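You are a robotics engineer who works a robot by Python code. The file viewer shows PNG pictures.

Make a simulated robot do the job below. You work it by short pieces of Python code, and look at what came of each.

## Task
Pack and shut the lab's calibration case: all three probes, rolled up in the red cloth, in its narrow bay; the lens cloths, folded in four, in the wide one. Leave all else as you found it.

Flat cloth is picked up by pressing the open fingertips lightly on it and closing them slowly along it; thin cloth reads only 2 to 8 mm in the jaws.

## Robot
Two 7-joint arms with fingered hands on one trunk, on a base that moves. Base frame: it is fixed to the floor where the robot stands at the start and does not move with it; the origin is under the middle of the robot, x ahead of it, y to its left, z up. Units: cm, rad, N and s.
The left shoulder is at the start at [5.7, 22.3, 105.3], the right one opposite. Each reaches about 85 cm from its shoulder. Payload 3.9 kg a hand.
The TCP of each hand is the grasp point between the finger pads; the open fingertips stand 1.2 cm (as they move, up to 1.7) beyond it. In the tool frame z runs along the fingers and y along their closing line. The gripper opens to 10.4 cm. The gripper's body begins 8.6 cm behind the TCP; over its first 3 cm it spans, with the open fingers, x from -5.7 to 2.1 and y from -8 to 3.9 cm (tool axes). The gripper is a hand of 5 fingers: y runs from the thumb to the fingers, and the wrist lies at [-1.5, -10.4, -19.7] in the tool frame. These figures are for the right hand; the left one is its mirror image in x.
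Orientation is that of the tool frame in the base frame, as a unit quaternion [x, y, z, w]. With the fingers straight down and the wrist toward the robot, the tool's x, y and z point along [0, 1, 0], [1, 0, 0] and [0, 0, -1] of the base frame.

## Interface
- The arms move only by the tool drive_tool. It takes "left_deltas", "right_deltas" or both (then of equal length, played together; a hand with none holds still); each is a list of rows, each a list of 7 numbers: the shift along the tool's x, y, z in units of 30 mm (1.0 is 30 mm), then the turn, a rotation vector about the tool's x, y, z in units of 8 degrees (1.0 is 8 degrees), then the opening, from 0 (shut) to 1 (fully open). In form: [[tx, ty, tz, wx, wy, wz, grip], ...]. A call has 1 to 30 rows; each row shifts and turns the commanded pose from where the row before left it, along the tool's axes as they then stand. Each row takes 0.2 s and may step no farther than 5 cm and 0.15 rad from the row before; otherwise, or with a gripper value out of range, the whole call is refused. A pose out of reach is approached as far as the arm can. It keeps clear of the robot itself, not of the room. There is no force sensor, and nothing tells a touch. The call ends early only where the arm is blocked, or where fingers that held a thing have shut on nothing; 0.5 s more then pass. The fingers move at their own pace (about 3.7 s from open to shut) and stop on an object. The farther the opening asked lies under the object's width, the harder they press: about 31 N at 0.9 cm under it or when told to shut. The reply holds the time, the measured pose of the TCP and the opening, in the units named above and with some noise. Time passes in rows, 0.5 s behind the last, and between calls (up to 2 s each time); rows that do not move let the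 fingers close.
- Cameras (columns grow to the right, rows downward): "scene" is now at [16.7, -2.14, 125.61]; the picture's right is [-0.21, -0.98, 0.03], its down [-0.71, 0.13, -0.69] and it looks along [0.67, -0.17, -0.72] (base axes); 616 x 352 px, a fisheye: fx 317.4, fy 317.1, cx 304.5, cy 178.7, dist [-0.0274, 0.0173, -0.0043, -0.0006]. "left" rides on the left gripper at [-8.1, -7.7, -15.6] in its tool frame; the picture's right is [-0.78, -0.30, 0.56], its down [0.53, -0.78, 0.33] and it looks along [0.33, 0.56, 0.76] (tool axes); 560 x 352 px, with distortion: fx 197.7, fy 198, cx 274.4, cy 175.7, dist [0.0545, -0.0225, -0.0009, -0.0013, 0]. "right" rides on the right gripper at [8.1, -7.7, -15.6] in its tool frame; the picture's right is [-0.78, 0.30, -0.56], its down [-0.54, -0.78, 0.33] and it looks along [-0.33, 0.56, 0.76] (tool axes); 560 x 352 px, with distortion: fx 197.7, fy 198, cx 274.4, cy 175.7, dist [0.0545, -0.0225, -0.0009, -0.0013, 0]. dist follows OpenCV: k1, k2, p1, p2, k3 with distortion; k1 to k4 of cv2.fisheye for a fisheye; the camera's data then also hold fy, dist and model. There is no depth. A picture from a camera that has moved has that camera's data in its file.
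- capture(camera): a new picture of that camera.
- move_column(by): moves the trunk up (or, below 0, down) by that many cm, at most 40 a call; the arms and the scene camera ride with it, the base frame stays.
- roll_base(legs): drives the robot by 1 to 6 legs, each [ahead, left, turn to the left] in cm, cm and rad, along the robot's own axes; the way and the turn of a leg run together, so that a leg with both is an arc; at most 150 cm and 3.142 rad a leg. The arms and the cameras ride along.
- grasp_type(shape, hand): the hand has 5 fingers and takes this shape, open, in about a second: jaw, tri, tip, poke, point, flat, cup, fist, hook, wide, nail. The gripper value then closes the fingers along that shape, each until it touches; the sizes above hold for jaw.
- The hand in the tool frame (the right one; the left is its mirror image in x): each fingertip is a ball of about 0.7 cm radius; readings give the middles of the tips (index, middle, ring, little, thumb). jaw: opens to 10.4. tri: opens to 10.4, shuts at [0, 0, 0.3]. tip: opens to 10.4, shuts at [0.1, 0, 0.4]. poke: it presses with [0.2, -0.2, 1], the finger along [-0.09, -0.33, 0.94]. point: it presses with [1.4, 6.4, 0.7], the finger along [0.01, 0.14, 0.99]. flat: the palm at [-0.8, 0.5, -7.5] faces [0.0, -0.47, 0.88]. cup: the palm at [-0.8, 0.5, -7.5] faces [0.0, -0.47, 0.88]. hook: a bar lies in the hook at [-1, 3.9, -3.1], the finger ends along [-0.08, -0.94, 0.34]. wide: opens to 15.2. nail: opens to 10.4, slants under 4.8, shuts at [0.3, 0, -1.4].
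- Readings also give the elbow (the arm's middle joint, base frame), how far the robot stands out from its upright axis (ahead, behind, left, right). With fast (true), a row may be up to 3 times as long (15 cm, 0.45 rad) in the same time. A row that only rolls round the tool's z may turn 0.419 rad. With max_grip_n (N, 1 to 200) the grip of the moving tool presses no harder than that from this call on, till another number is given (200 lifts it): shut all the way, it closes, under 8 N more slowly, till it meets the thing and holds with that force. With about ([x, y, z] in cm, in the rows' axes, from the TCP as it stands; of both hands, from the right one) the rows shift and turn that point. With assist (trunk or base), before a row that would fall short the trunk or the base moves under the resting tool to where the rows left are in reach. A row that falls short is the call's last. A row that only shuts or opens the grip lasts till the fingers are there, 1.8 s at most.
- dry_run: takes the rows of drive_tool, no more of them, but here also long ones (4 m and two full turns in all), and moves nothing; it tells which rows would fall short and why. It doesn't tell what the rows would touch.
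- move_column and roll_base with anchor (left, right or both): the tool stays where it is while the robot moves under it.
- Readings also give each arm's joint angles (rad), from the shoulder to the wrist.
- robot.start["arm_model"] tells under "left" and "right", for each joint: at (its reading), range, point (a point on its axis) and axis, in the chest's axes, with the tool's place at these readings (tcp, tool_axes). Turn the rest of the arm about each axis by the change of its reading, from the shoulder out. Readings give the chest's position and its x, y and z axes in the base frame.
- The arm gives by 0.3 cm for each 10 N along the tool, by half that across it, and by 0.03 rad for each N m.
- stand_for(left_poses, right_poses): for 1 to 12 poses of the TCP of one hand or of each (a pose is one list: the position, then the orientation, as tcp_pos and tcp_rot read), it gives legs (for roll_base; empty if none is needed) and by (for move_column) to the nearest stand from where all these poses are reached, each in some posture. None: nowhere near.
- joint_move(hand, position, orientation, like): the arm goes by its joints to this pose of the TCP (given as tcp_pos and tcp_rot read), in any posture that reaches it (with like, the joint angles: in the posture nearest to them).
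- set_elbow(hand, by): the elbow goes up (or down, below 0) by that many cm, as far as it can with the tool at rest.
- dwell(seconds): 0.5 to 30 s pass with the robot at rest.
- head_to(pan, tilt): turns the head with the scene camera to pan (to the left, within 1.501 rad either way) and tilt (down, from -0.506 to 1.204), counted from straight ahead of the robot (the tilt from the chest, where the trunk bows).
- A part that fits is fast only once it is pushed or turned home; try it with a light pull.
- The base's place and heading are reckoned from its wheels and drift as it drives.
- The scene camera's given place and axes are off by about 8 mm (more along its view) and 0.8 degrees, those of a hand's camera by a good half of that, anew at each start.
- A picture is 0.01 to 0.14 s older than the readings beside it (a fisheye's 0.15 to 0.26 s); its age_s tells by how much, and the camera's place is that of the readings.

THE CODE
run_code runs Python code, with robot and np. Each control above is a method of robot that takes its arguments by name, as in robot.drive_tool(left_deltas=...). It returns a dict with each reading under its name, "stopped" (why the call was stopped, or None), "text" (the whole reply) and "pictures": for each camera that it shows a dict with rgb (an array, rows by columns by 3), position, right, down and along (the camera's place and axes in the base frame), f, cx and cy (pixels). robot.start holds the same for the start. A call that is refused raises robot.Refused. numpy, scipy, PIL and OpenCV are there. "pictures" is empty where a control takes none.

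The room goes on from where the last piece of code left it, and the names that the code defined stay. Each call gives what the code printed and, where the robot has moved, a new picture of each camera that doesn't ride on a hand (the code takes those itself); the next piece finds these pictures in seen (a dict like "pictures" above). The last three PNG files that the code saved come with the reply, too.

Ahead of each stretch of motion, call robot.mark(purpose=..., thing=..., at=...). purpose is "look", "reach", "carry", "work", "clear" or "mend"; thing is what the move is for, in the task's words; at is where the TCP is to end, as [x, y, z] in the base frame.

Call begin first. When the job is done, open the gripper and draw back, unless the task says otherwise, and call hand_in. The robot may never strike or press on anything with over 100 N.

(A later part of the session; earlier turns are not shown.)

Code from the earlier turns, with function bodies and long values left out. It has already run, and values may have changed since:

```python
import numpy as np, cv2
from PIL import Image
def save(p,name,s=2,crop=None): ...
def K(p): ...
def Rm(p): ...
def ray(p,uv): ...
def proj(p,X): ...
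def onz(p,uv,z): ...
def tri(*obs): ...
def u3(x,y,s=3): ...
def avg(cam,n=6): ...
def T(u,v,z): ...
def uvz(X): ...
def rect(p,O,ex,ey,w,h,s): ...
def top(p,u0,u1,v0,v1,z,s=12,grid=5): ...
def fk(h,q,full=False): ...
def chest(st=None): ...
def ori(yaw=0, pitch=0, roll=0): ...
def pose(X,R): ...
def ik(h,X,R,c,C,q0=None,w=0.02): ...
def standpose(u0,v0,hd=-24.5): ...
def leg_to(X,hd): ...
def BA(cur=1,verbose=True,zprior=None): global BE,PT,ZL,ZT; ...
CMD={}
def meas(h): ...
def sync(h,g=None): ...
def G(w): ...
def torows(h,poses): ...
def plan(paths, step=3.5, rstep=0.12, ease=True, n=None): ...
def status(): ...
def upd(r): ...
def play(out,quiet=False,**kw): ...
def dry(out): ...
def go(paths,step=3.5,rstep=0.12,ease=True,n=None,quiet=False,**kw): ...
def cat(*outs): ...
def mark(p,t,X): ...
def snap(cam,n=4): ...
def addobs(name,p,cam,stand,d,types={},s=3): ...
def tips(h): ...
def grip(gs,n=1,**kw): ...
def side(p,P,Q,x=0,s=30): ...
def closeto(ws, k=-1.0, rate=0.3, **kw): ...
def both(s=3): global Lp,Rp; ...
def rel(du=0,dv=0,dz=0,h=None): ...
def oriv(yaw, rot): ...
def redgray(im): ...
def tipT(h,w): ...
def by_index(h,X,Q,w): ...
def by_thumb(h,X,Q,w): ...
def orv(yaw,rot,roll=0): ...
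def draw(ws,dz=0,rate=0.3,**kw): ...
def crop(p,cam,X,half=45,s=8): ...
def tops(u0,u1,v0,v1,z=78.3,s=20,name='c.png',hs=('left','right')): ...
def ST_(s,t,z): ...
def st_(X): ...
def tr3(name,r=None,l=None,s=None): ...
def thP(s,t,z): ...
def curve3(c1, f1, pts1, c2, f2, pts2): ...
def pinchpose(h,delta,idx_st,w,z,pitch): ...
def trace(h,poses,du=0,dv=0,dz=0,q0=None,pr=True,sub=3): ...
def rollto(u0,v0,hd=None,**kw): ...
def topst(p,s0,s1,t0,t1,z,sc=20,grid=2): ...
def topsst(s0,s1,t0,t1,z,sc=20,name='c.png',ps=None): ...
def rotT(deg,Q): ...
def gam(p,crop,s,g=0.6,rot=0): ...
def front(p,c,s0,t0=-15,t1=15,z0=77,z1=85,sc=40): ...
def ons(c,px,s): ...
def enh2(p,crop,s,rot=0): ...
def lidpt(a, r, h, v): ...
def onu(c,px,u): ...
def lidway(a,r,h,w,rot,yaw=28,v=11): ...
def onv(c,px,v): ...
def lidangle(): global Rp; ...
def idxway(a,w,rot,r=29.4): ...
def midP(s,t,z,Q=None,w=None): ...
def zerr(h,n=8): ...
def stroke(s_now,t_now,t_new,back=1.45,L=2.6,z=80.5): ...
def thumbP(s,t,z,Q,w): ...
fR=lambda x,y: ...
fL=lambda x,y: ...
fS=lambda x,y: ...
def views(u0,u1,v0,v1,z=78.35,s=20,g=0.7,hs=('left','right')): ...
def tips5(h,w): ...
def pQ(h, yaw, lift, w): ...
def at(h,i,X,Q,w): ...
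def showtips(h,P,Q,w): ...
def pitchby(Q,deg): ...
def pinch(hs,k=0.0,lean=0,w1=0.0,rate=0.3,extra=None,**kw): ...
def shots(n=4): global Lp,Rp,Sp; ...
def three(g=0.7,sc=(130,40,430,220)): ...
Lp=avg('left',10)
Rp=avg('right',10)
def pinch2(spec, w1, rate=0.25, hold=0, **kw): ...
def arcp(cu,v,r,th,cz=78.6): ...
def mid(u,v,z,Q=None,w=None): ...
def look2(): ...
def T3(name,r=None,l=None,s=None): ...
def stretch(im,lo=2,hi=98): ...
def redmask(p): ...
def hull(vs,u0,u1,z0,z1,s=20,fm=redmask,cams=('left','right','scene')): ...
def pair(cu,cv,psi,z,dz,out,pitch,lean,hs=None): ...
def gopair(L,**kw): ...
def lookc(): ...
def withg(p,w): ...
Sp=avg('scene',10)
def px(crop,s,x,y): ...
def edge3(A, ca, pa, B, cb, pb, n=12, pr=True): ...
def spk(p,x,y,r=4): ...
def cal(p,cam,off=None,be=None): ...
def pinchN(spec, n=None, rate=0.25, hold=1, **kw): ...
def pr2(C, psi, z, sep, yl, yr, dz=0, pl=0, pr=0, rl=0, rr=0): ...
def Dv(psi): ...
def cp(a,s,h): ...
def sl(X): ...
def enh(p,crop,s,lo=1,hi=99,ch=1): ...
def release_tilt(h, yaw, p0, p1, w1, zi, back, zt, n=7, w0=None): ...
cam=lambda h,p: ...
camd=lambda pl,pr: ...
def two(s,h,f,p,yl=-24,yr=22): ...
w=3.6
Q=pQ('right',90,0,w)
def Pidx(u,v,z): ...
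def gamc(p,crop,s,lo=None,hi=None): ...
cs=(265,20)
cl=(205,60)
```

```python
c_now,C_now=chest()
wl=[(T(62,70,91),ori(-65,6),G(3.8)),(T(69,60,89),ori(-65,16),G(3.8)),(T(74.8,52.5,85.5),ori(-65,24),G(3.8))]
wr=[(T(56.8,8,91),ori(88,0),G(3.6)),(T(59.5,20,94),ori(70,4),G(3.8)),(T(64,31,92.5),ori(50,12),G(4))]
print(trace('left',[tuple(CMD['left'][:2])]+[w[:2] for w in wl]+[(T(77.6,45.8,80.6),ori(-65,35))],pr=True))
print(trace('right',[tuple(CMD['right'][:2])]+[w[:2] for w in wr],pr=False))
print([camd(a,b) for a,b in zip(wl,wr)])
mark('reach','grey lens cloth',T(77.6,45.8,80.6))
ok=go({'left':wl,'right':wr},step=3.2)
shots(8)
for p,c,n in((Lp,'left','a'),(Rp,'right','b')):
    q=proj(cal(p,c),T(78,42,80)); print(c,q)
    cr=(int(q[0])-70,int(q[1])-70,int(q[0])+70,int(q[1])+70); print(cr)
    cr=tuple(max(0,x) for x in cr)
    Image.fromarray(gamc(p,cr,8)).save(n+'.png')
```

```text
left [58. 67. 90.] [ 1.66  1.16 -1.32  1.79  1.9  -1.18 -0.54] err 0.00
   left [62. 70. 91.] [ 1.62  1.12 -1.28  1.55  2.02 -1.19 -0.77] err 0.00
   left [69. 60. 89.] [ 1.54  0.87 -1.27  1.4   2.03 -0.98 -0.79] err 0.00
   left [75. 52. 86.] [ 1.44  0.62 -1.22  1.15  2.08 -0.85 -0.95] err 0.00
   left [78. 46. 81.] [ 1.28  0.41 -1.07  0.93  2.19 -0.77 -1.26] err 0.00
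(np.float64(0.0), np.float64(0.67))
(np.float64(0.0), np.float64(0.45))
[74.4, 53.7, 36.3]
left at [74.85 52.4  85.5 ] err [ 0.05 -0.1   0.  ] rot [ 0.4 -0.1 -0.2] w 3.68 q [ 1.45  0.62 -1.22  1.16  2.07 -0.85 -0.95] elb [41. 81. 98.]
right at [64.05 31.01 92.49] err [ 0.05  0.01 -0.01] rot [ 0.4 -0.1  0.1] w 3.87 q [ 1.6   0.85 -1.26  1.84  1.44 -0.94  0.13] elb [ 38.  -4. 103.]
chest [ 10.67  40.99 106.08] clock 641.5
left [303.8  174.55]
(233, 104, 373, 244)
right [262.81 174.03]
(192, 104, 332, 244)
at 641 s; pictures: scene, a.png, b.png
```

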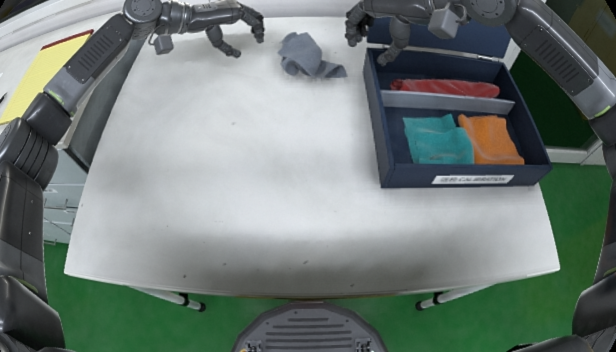

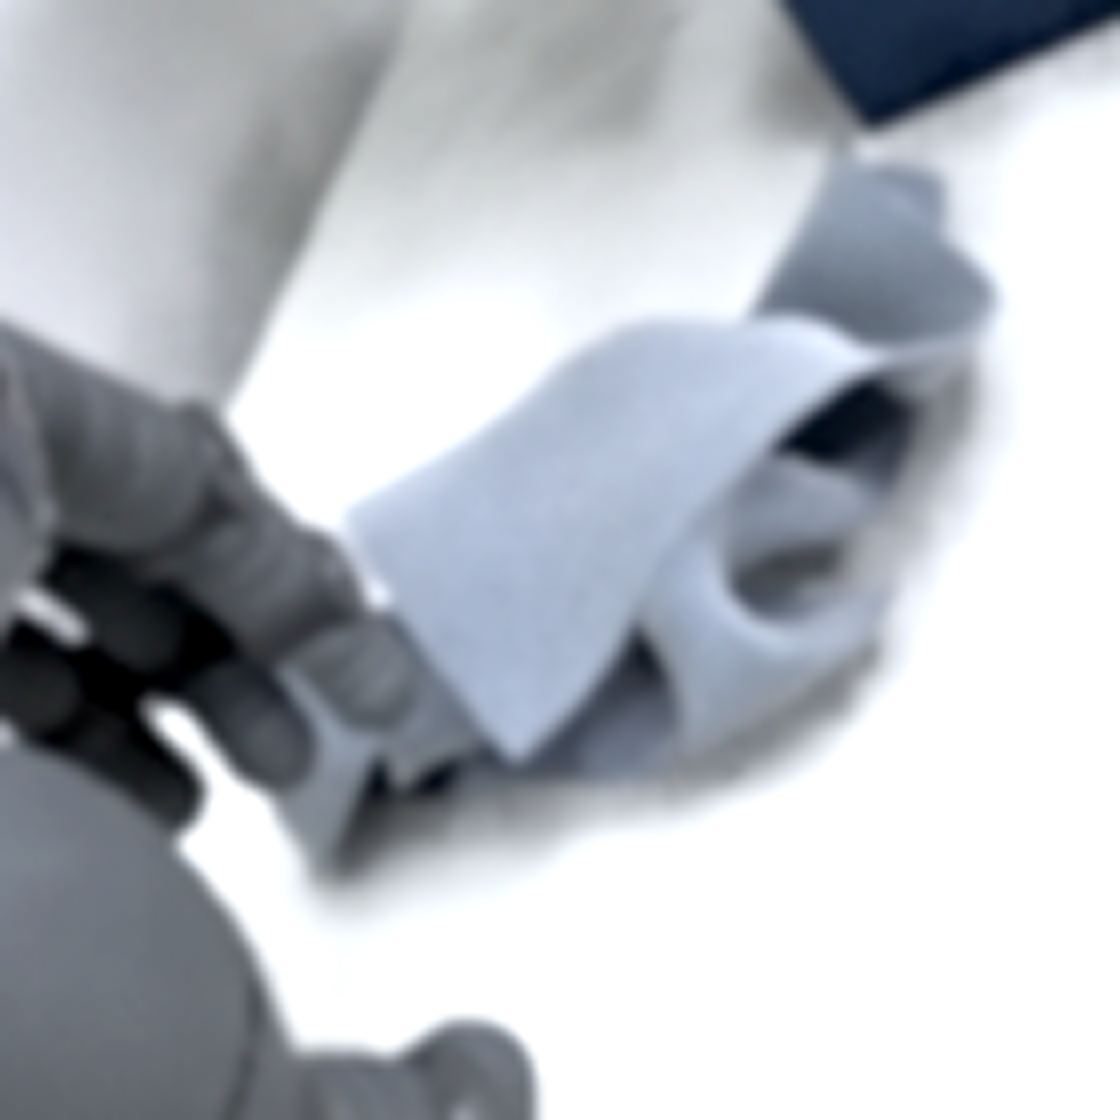

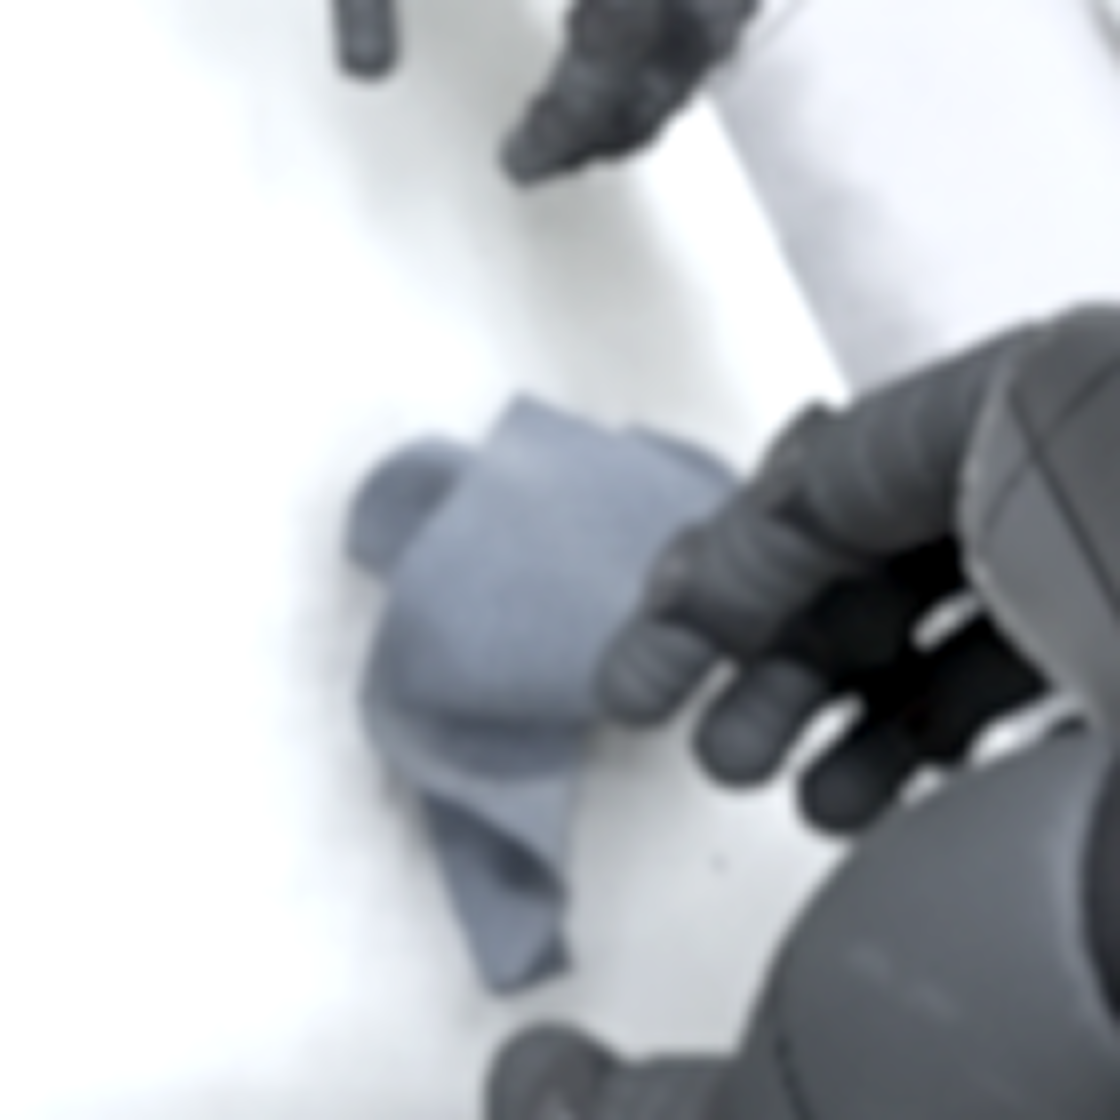

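```python
cs=(265,20); cl=(233,104); cr=(192,104)
A_=T3('A',l=px(cl,8,515,768),r=px(cr,8,522,392),s=px(cs,12,150,378))
T3('A lr',l=px(cl,8,515,768),r=px(cr,8,522,392))
T3('B',l=px(cl,8,346,518),s=px(cs,12,505,135))
T3('edge near lobe',l=px(cl,8,640,615),r=px(cr,8,475,445))
T3('edge far',l=px(cl,8,400,615),r=px(cr,8,620,432))
T3('far lobe tip',l=px(cl,8,335,875),r=px(cr,8,635,425))
L_=cal(Lp,'left')
for n,q in(('under A',(560,770)),('under A2',(620,775)),('near lobe foot',(690,765)),('hollow top',(640,640)),('hollow mid',(620,720)),('far fin',(400,790))):
    print(n,[uvz(onz(L_,px(cl,8,*q),z)).round(1).tolist() for z in(78.3,79,80,81)])
print(uvz(L_['position']))
Image.fromarray(gamc(Lp,(265,165,335,225),16,20,150)).save('a.png')
```

```text
A [77.94 46.91 80.64] [0.6, 2.3, 0.9]
A lr [77.91 46.89 80.54] [1.0, 1.6]
B [83.01 40.48 82.18] [2.3, 1.6]
edge near lobe [75.25 44.83 81.09] [0.3, 0.4]
edge far [79.33 44.63 82.36] [0.6, 0.8]
far lobe tip [83.57 47.13 78.92] [1.1, 1.7]
under A [[78.6, 45.4, 78.3], [78.0, 46.0, 79.0], [77.1, 46.8, 80.0], [76.2, 47.7, 81.0]]
under A2 [[77.2, 45.8, 78.3], [76.7, 46.3, 79.0], [75.8, 47.2, 80.0], [75.0, 48.0, 81.0]]
near lobe foot [[75.8, 45.9, 78.3], [75.3, 46.4, 79.0], [74.5, 47.3, 80.0], [73.8, 48.1, 81.0]]
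hollow top [[77.4, 42.6, 78.3], [76.8, 43.3, 79.0], [76.0, 44.3, 80.0], [75.1, 45.3, 81.0]]
hollow mid [[77.5, 44.5, 78.3], [76.9, 45.1, 79.0], [76.1, 46.0, 80.0], [75.2, 46.9, 81.0]]
far fin [[82.7, 45.0, 78.3], [81.9, 45.6, 79.0], [80.8, 46.5, 80.0], [79.7, 47.4, 81.0]]
[61.79 61.27 96.96]
at 641 s; pictures: a.png
```

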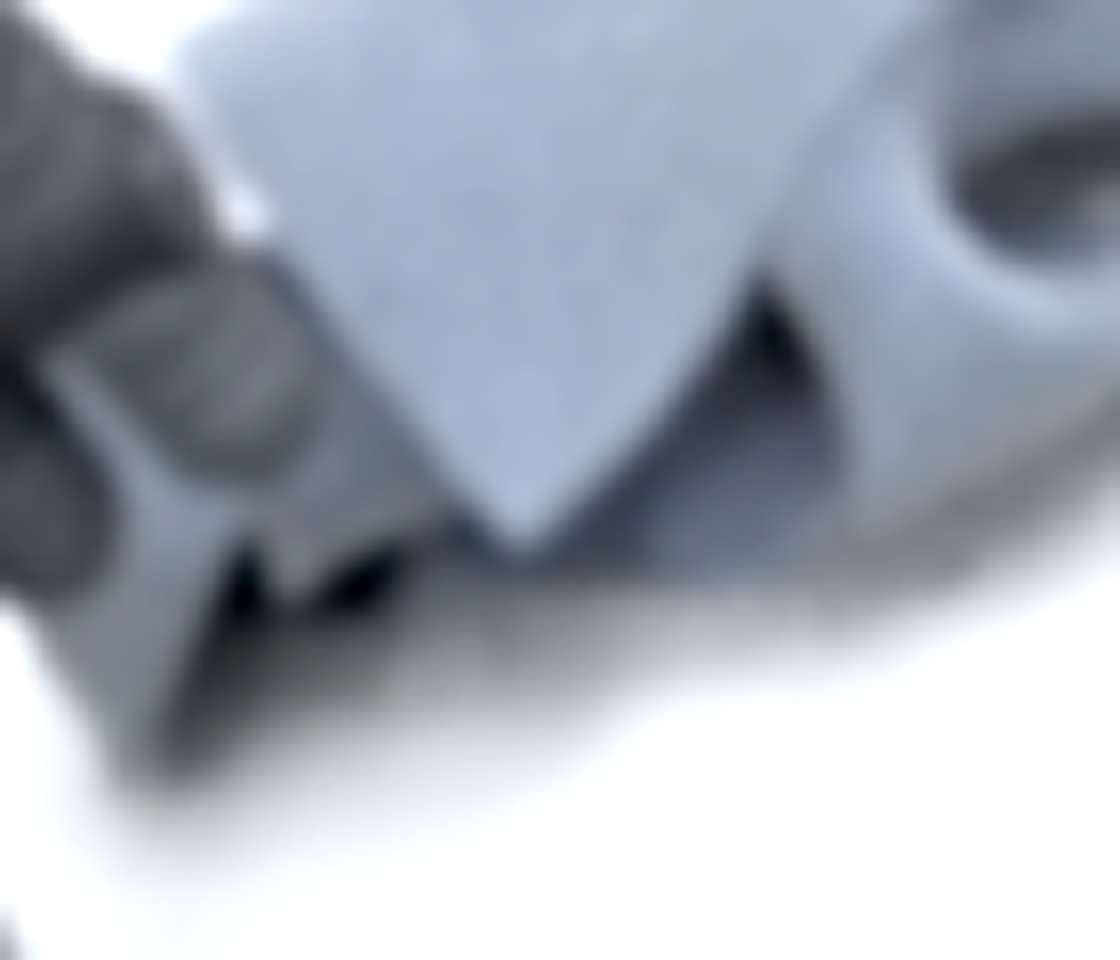

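```python
w=4.4; Q=ori(-65,42)
def Pth(u,v,z,Q=Q,w=w,h='left'): return at(h,4,T(u,v,z),Q,w)
way=[(Pth(74.9,50.8,80.6,ori(-65,38)),ori(-65,38),G(w)),(Pth(75.9,48.6,79.4),Q,G(w)),(Pth(77.45,45.25,79.3),Q,G(w))]
for p in way: showtips('left',p[0],p[1],w)
c_now,C_now=chest(); print(trace('left',[tuple(CMD['left'][:2])]+[p[:2] for p in way],pr=False))
print(uvz(tips('left')).round(1))
ok=go({'left':way},step=1.4)
shots(5)
print(uvz(tips('left')).round(1))
Image.fromarray(gamc(Lp,(240,130,380,270),8)).save('a.png')
Image.fromarray(gamc(Rp,(192,104,332,244),8)).save('b.png')
Image.fromarray(gamc(Sp,(245,10,360,95),10)).save('c.png')
```

```text
left [75.82 48.83 82.66] [[76.3, 46.3, 84.1], [77.9, 47.0, 84.1], [79.3, 47.9, 84.4], [80.4, 49.0, 85.6], [74.9, 50.8, 80.6]]
left [76.76 46.76 81.6 ] [[77.2, 44.3, 83.2], [78.8, 45.0, 83.3], [80.2, 45.9, 83.5], [81.2, 47.1, 84.6], [75.9, 48.6, 79.4]]
left [78.31 43.41 81.5 ] [[78.8, 41.0, 83.1], [80.3, 41.7, 83.2], [81.7, 42.6, 83.4], [82.8, 43.8, 84.5], [77.5, 45.2, 79.3]]
(np.float64(0.0), np.float64(0.58))
[[75.3 49.8 86.2]
 [76.9 50.5 86.1]
 [78.3 51.3 86.6]
 [79.6 52.2 87.8]
 [73.8 54.6 84.1]]
left at [78.38 43.29 81.5 ] err [ 0.08 -0.12 -0.  ] rot [-0.   0.1 -0.2] w 4.19 q [ 1.23  0.35 -0.99  0.88  2.28 -0.76 -1.4 ] elb [42. 73. 91.]
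right at [64.04 30.93 92.52] err [ 0.04 -0.07  0.02] rot [ 0.4 -0.1  0.2] w 3.87 q [ 1.6   0.85 -1.26  1.84  1.45 -0.94  0.12] elb [ 38.  -4. 103.]
chest [ 10.69  40.94 105.98] clock 644.0
[[78.9 40.8 83.2]
 [80.4 41.6 83.2]
 [81.7 42.4 83.5]
 [83.  43.8 84.5]
 [77.5 45.2 79.2]]
at 644 s; pictures: scene, a.png, b.png, c.png
```

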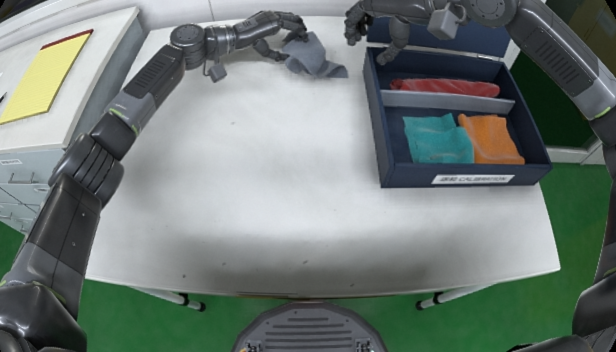

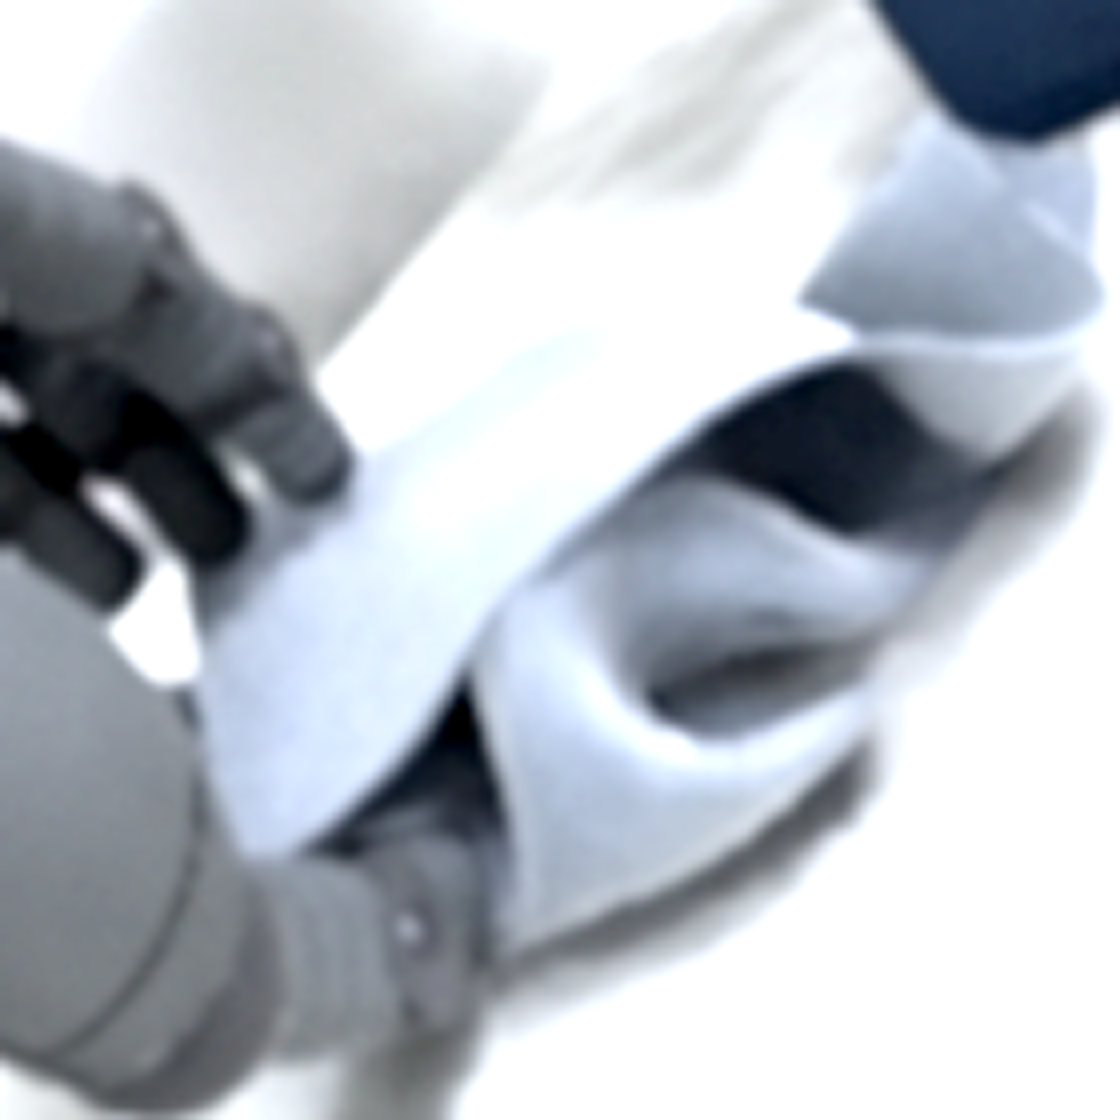

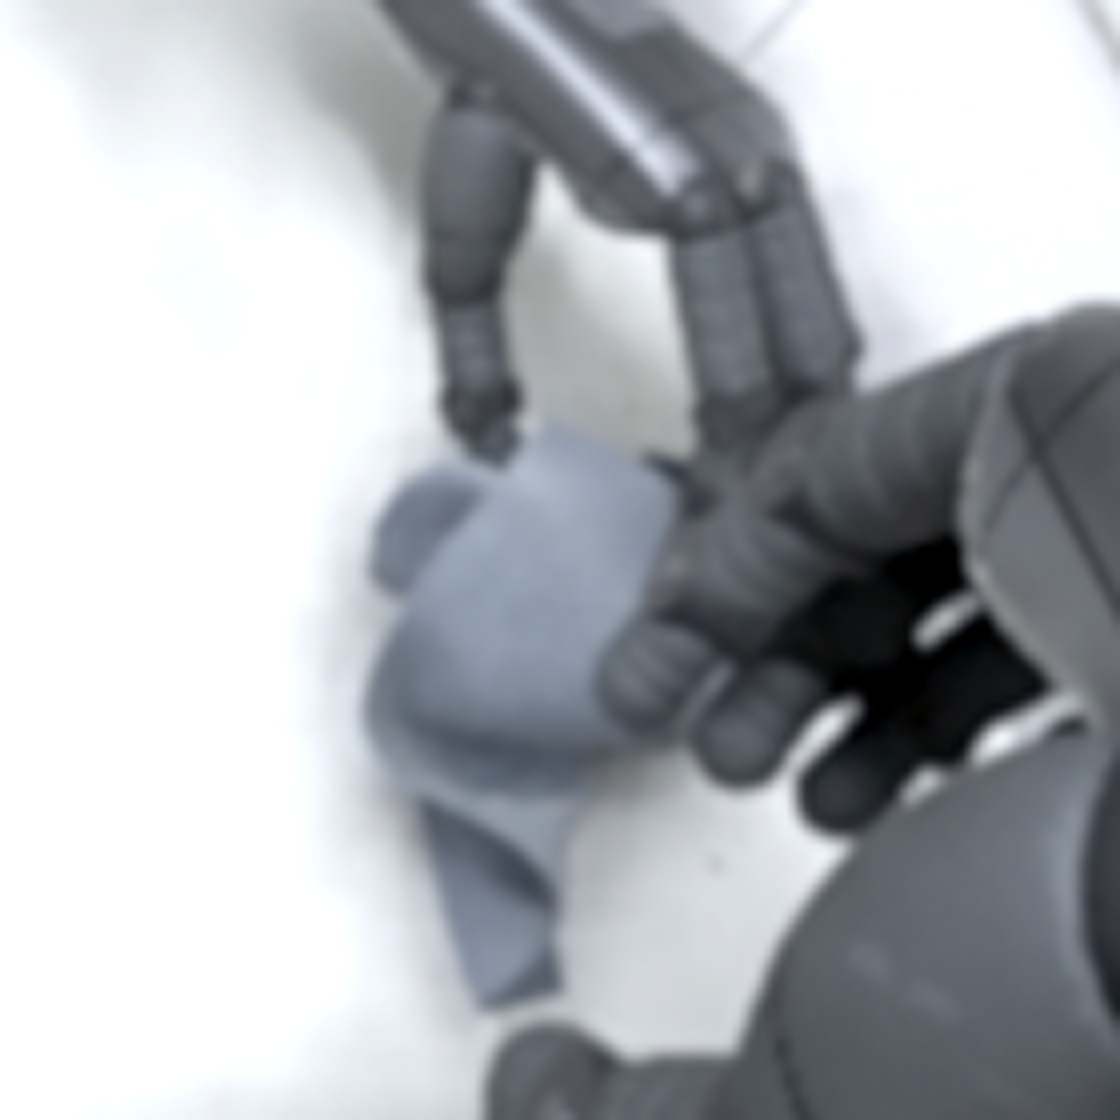

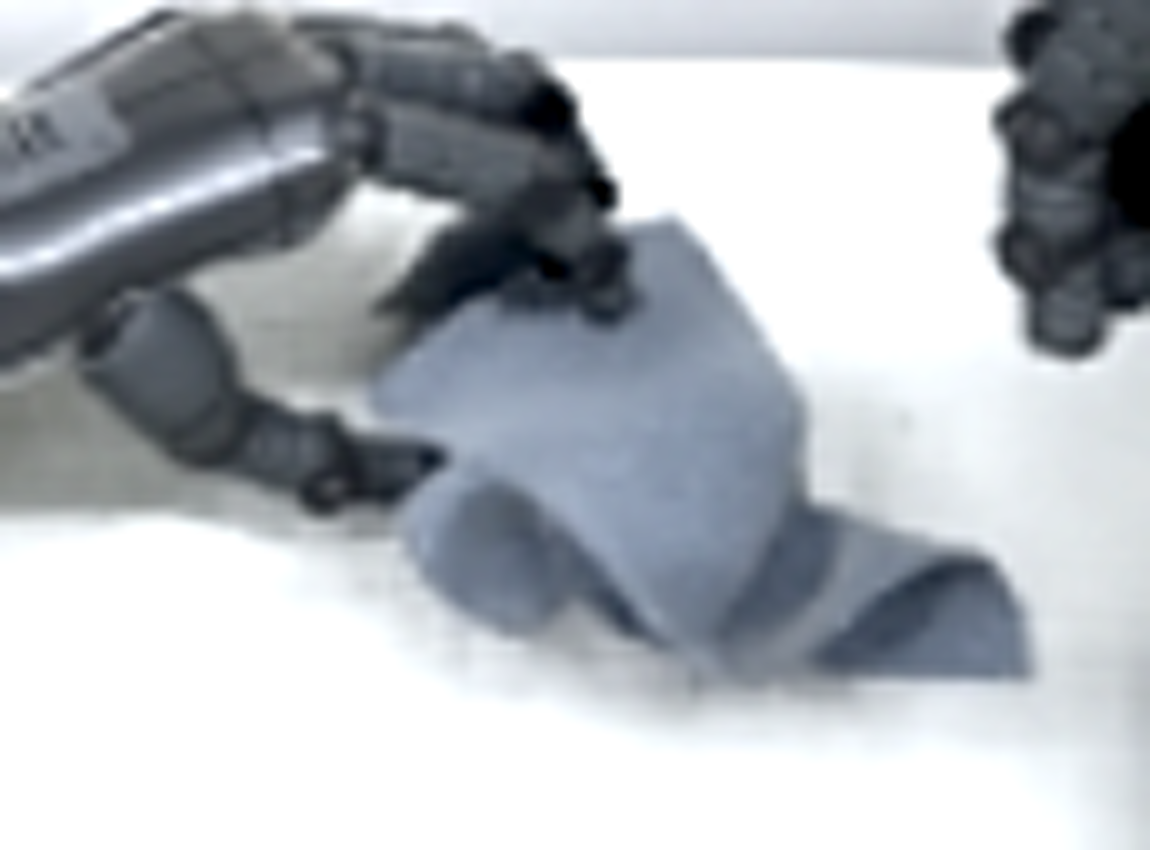

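```python
cs=(245,10); cl=(240,130); cr=(192,104)
A_=T3('A',l=px(cl,8,255,868),r=px(cr,8,548,420),s=px(cs,10,368,392))
T3('A rs',r=px(cr,8,548,420),s=px(cs,10,368,392))
T3('edge near lobe',l=px(cl,8,470,650),r=px(cr,8,495,470))
T3('edge far',l=px(cl,8,200,640),r=px(cr,8,650,462))
for p,c,o,s in((Lp,'left',cl,8),(Rp,'right',cr,8),(Sp,'scene',cs,10)):
    print(c,[((np.array(proj(cal(p,c),t))-o+0.5)*s).round(0).tolist() for t in tips('left')[[0,1,4]]])
```

```text
A [78.38 45.89 80.8 ] [0.4, 2.6, 0.7]
A rs [78.6  45.98 80.76] [0.1, 0.1]
edge near lobe [75.41 43.93 81.32] [0.2, 0.4]
edge far [79.57 43.5  82.38] [0.8, 1.6]
left [[280.0, 446.0], [187.0, 514.0], [403.0, 906.0]]
right [[686.0, 539.0], [713.0, 514.0], [496.0, 475.0]]
scene [[605.0, 292.0], [569.0, 255.0], [407.0, 477.0]]
at 644 s; pictures: none, as the robot has not moved
```

```python
Q=ori(-65,42); rows=[]; n=12
X0=T(77.45,45.25,79.3)
for i in range(1,n+1):
    f=i/n; w=4.4*(1-f); a=min(1,f*2.5)
    X=X0+T(0.45*a,-0.65*a,1.5*a+0.5*f)
    rows.append((at('left',4,X,Q,w),Q,G(w)))
ok=play({'left':rows+[rows[-1]]},max_grip_n=15)
shots(5)
print(uvz(tips('left')).round(1))
Image.fromarray(gam(Lp,(240,130,380,270),8)).save('a.png')
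Image.fromarray(gam(Rp,(192,104,332,244),8)).save('b.png')
Image.fromarray(gam(Sp,(245,10,360,95),10)).save('c.png')
```

```text
left at [78.1  44.12 81.93] err [ 0.03 -0.13 -0.1 ] rot [-0.   0.1 -0.2] w 0.0 q [ 1.23  0.37 -0.98  0.92  2.27 -0.76 -1.38] elb [42. 74. 91.]
right at [64.05 30.93 92.5 ] err [ 0.05 -0.07  0.  ] rot [ 0.4 -0.1  0.2] w 3.87 q [ 1.6   0.85 -1.26  1.84  1.45 -0.94  0.12] elb [ 38.  -4. 103.]
chest [ 10.69  40.94 105.98] clock 647.1
[[77.8 43.2 81.9]
 [79.5 44.1 81.7]
 [80.6 45.3 81.9]
 [81.7 46.4 82.9]
 [78.  44.3 81. ]]
at 648 s; pictures: scene, a.png, b.png, c.png
```

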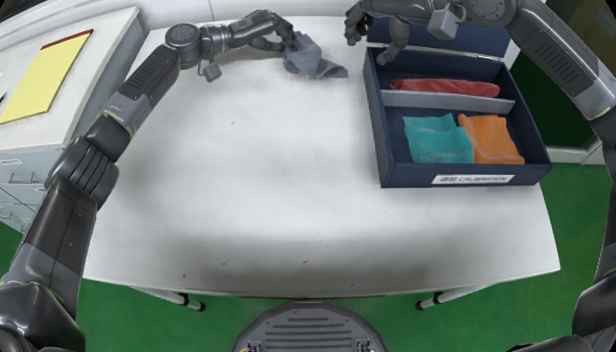

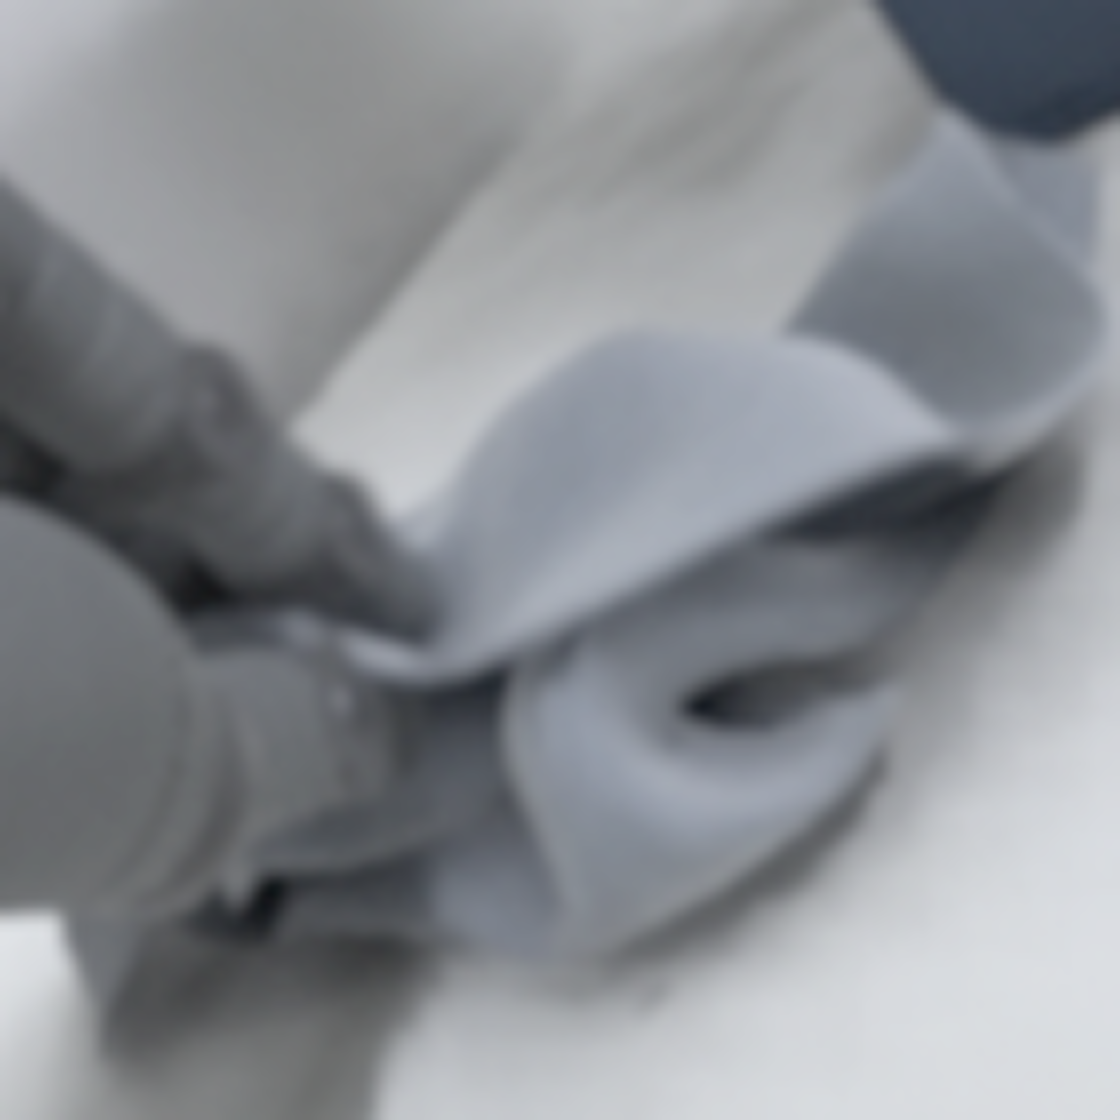

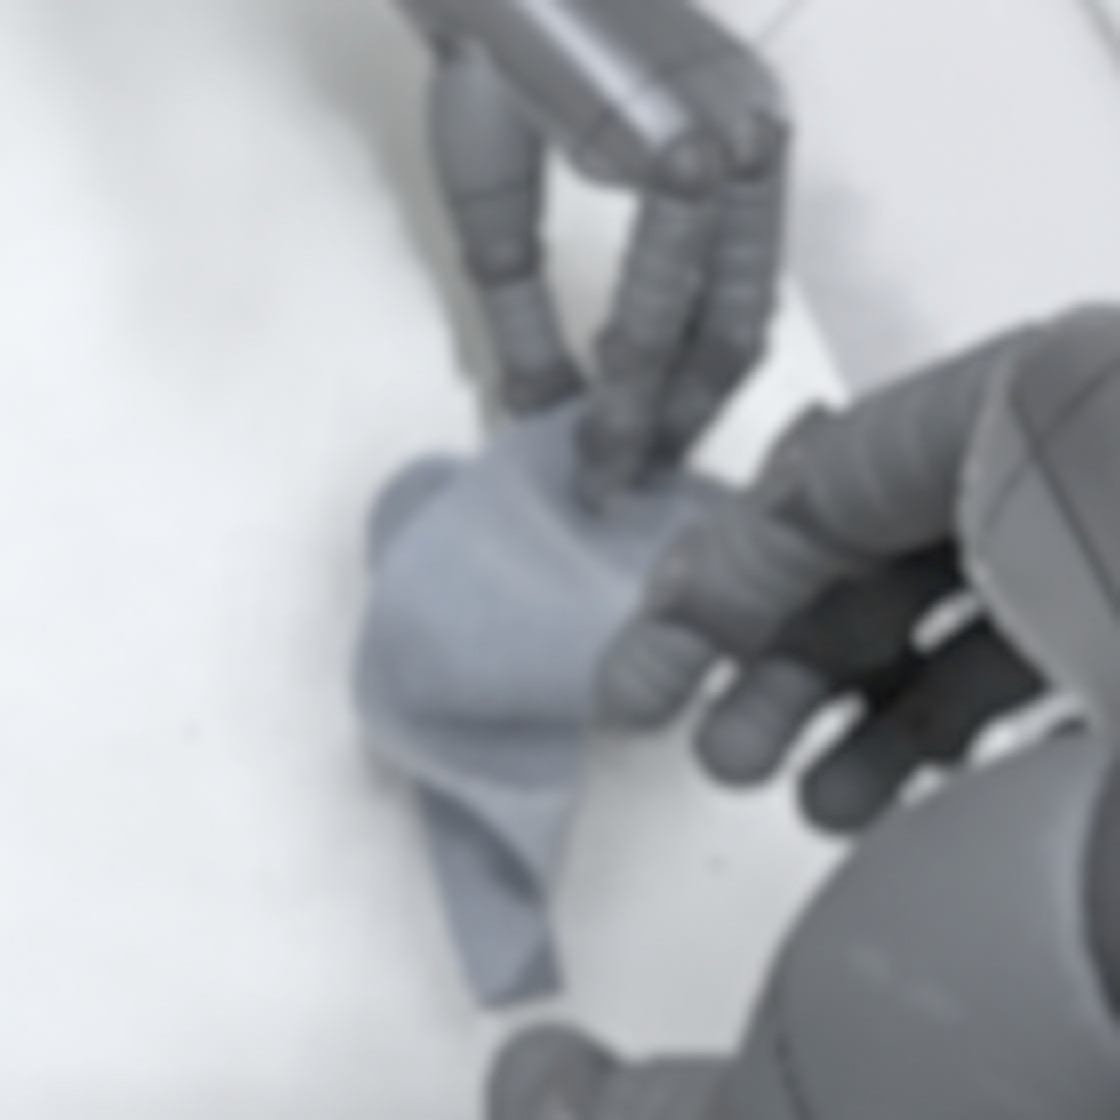

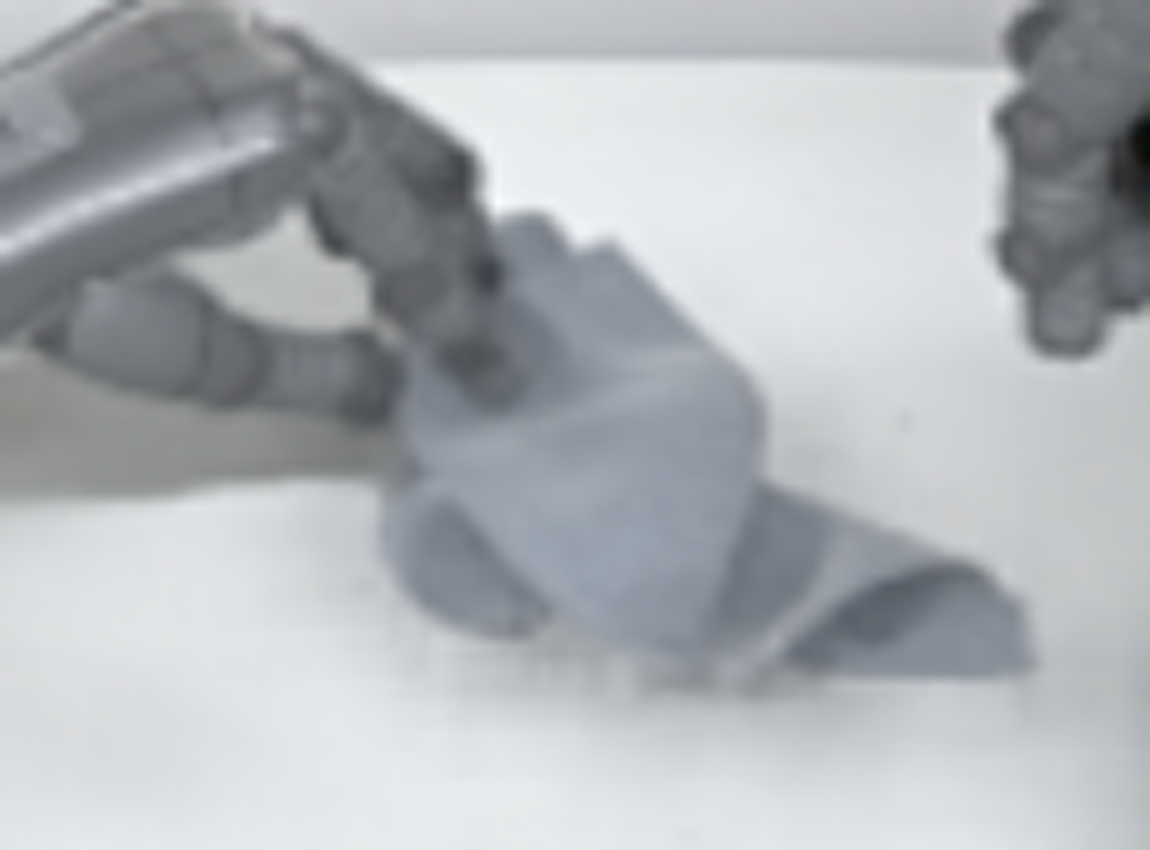

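```python
mark('work','grey lens cloth',T(66,54,104))
ok=go({'left':[(T(77.8,44.3,85),ori(-64,38),None),(T(76,46,91),ori(-60,28),None),(T(73,48.5,97),ori(-55,18),None)]},step=2.0)
shots(4)
Image.fromarray(gam(Lp,(160,60,460,352),3)).save('a.png')
Image.fromarray(gam(Rp,(130,30,400,280),4)).save('b.png')
Image.fromarray(gam(Sp,(190,0,400,130),5)).save('c.png')
```

```text
left at [73.02 48.39 96.94] err [ 0.02 -0.11 -0.06] rot [-0.1 -0.1  0.1] w 0.0 q [ 1.82  0.64 -1.49  1.39  1.85 -0.78 -0.29] elb [ 42.  81. 108.]
right at [64.04 30.95 92.5 ] err [ 0.04 -0.05  0.  ] rot [ 0.4 -0.1  0.2] w 3.87 q [ 1.6   0.85 -1.26  1.84  1.45 -0.94  0.12] elb [ 38.  -4. 103.]
chest [ 10.67  40.97 105.97] clock 650.2
at 651 s; pictures: scene, a.png, b.png, c.png
```

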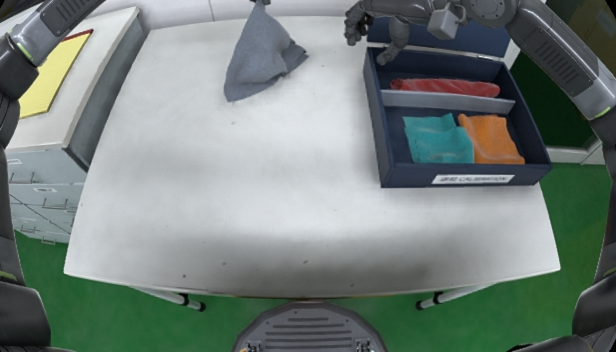

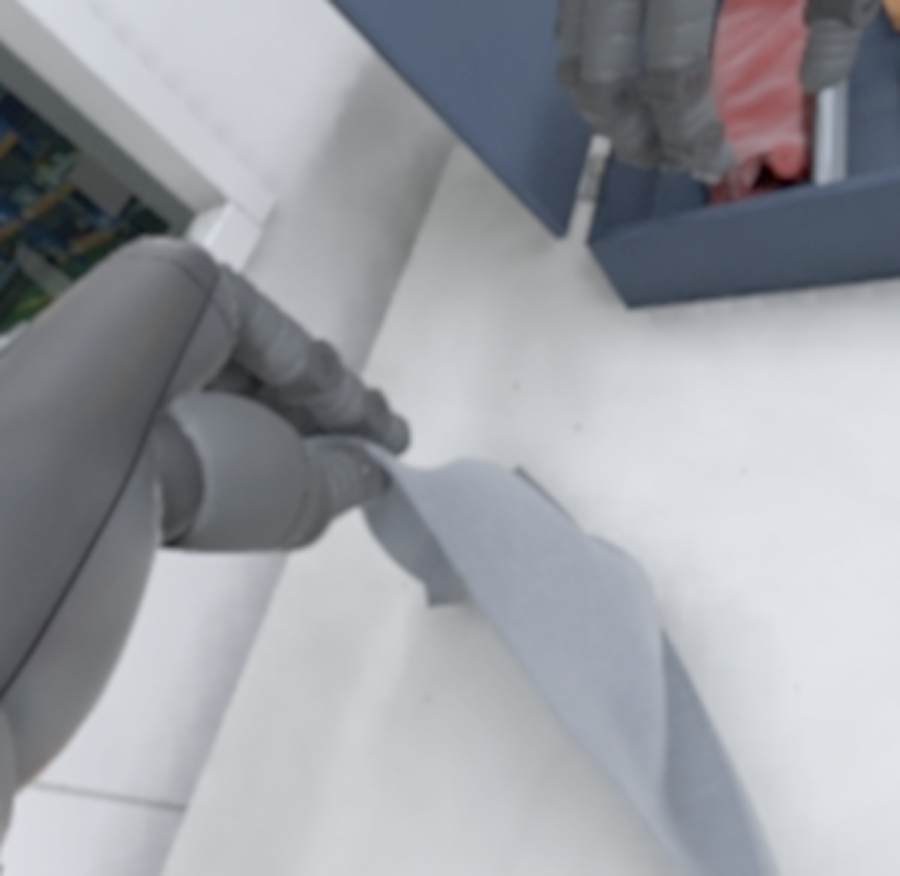

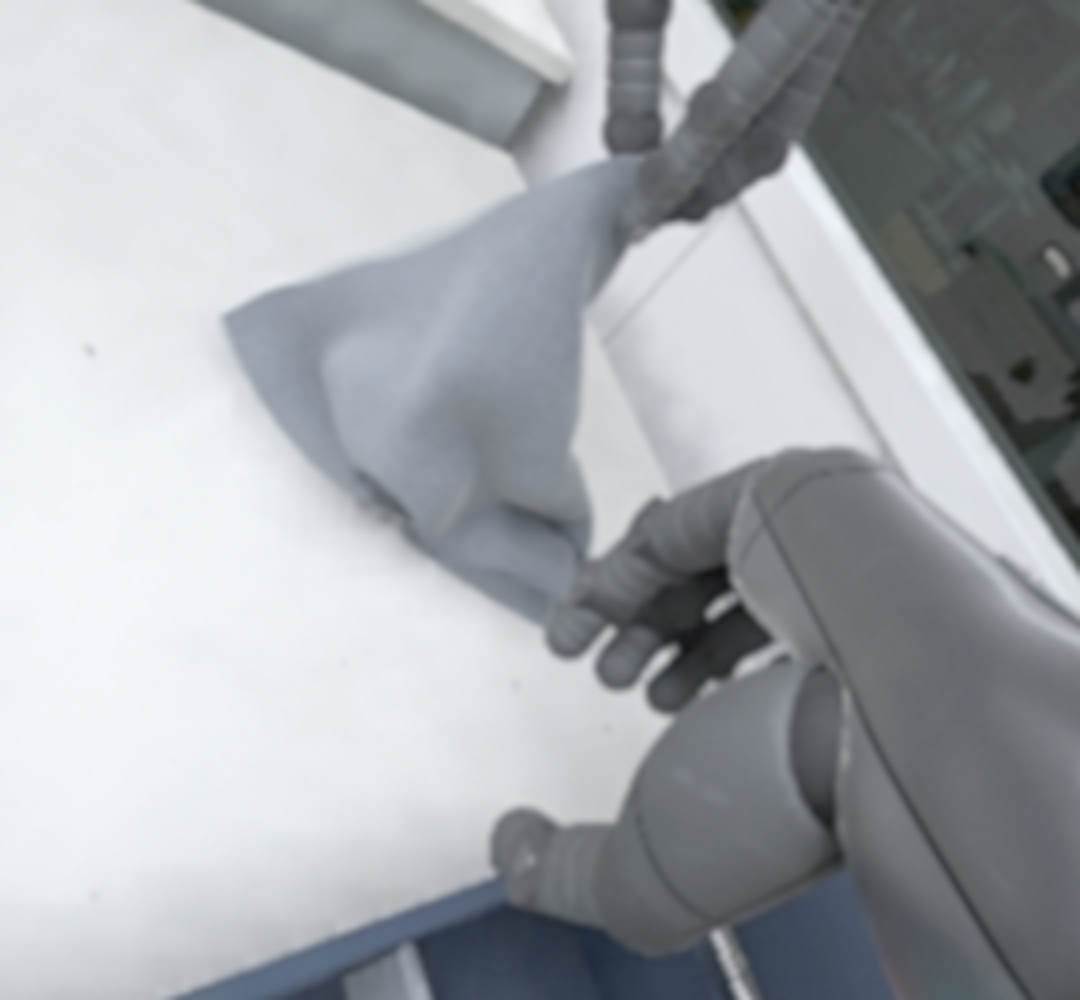

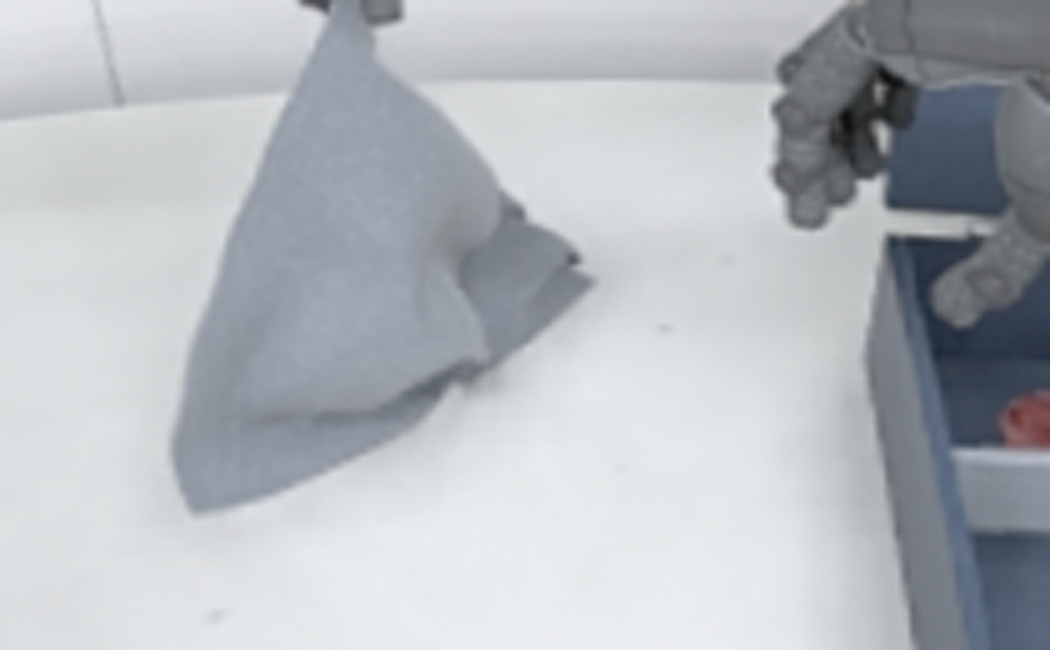

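```python
cs=(190,0); cl=(160,60); cr=(130,30)
C_=T3('C',r=px(cr,4,224,318),s=px(cs,5,195,516))
D_=T3('D',l=px(cl,3,519,468),s=px(cs,5,594,282))
T3('kink',r=px(cr,4,400,522),s=px(cs,5,462,385))
T3('knee',r=px(cr,4,325,360),s=px(cs,5,240,420))
print('B',[uvz(onz(cal(Lp,'left'),px(cl,3,430,605),z)).round(1) for z in(78.3,80,82)])
e=edge3(Rp,'right',[px(cr,4,*q) for q in((620,157),(530,192),(440,240),(360,268),(280,290),(224,318))],Sp,'scene',[px(cs,5,*q) for q in((335,10),(290,100),(240,215),(205,310),(182,400),(172,455),(195,516))],n=10)
Image.fromarray(gamc(Lp,(260,180,460,352),5)).save('a.png')
Image.fromarray(gamc(Rp,(170,50,320,200),7)).save('b.png')
Image.fromarray(gamc(Sp,(210,0,330,115),9)).save('c.png')
```

```text
C [65.48 56.32 78.99] [3.8, 3.4]
D [78.75 40.18 78.35] [0.1, 0.1]
kink [71.86 45.8  78.79] [1.0, 0.9]
knee [70.22 54.93 79.23] [2.1, 2.0]
B [array([82.4, 49.3, 78.3]), array([81.2, 49.6, 80. ]), array([79.7, 49.9, 82. ])]
    [71.5 48.8 97.4] [2.0, 1.5] 0.0
    [71.2 49.5 96.1] [0.1, 0.1] 0.07
    [70.9 50.5 94.4] [0.1, 0.1] 0.16
    [70.8 51.6 92.3] [0.0, 0.0] 0.27
    [70.7 52.8 89.9] [0.0, 0.0] 0.38
    [70.2 53.9 87.6] [0.1, 0.1] 0.49
    [69.5 55.1 85.4] [0.0, 0.0] 0.61
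    [68.4 55.8 83.4] [0.1, 0.1] 0.72
    [67.3 56.6 81.2] [0.0, 0.0] 0.83
    [65.9 56.5 79.5] [0.1, 0.1] 0.93
at 651 s; pictures: a.png, b.png, c.png
```

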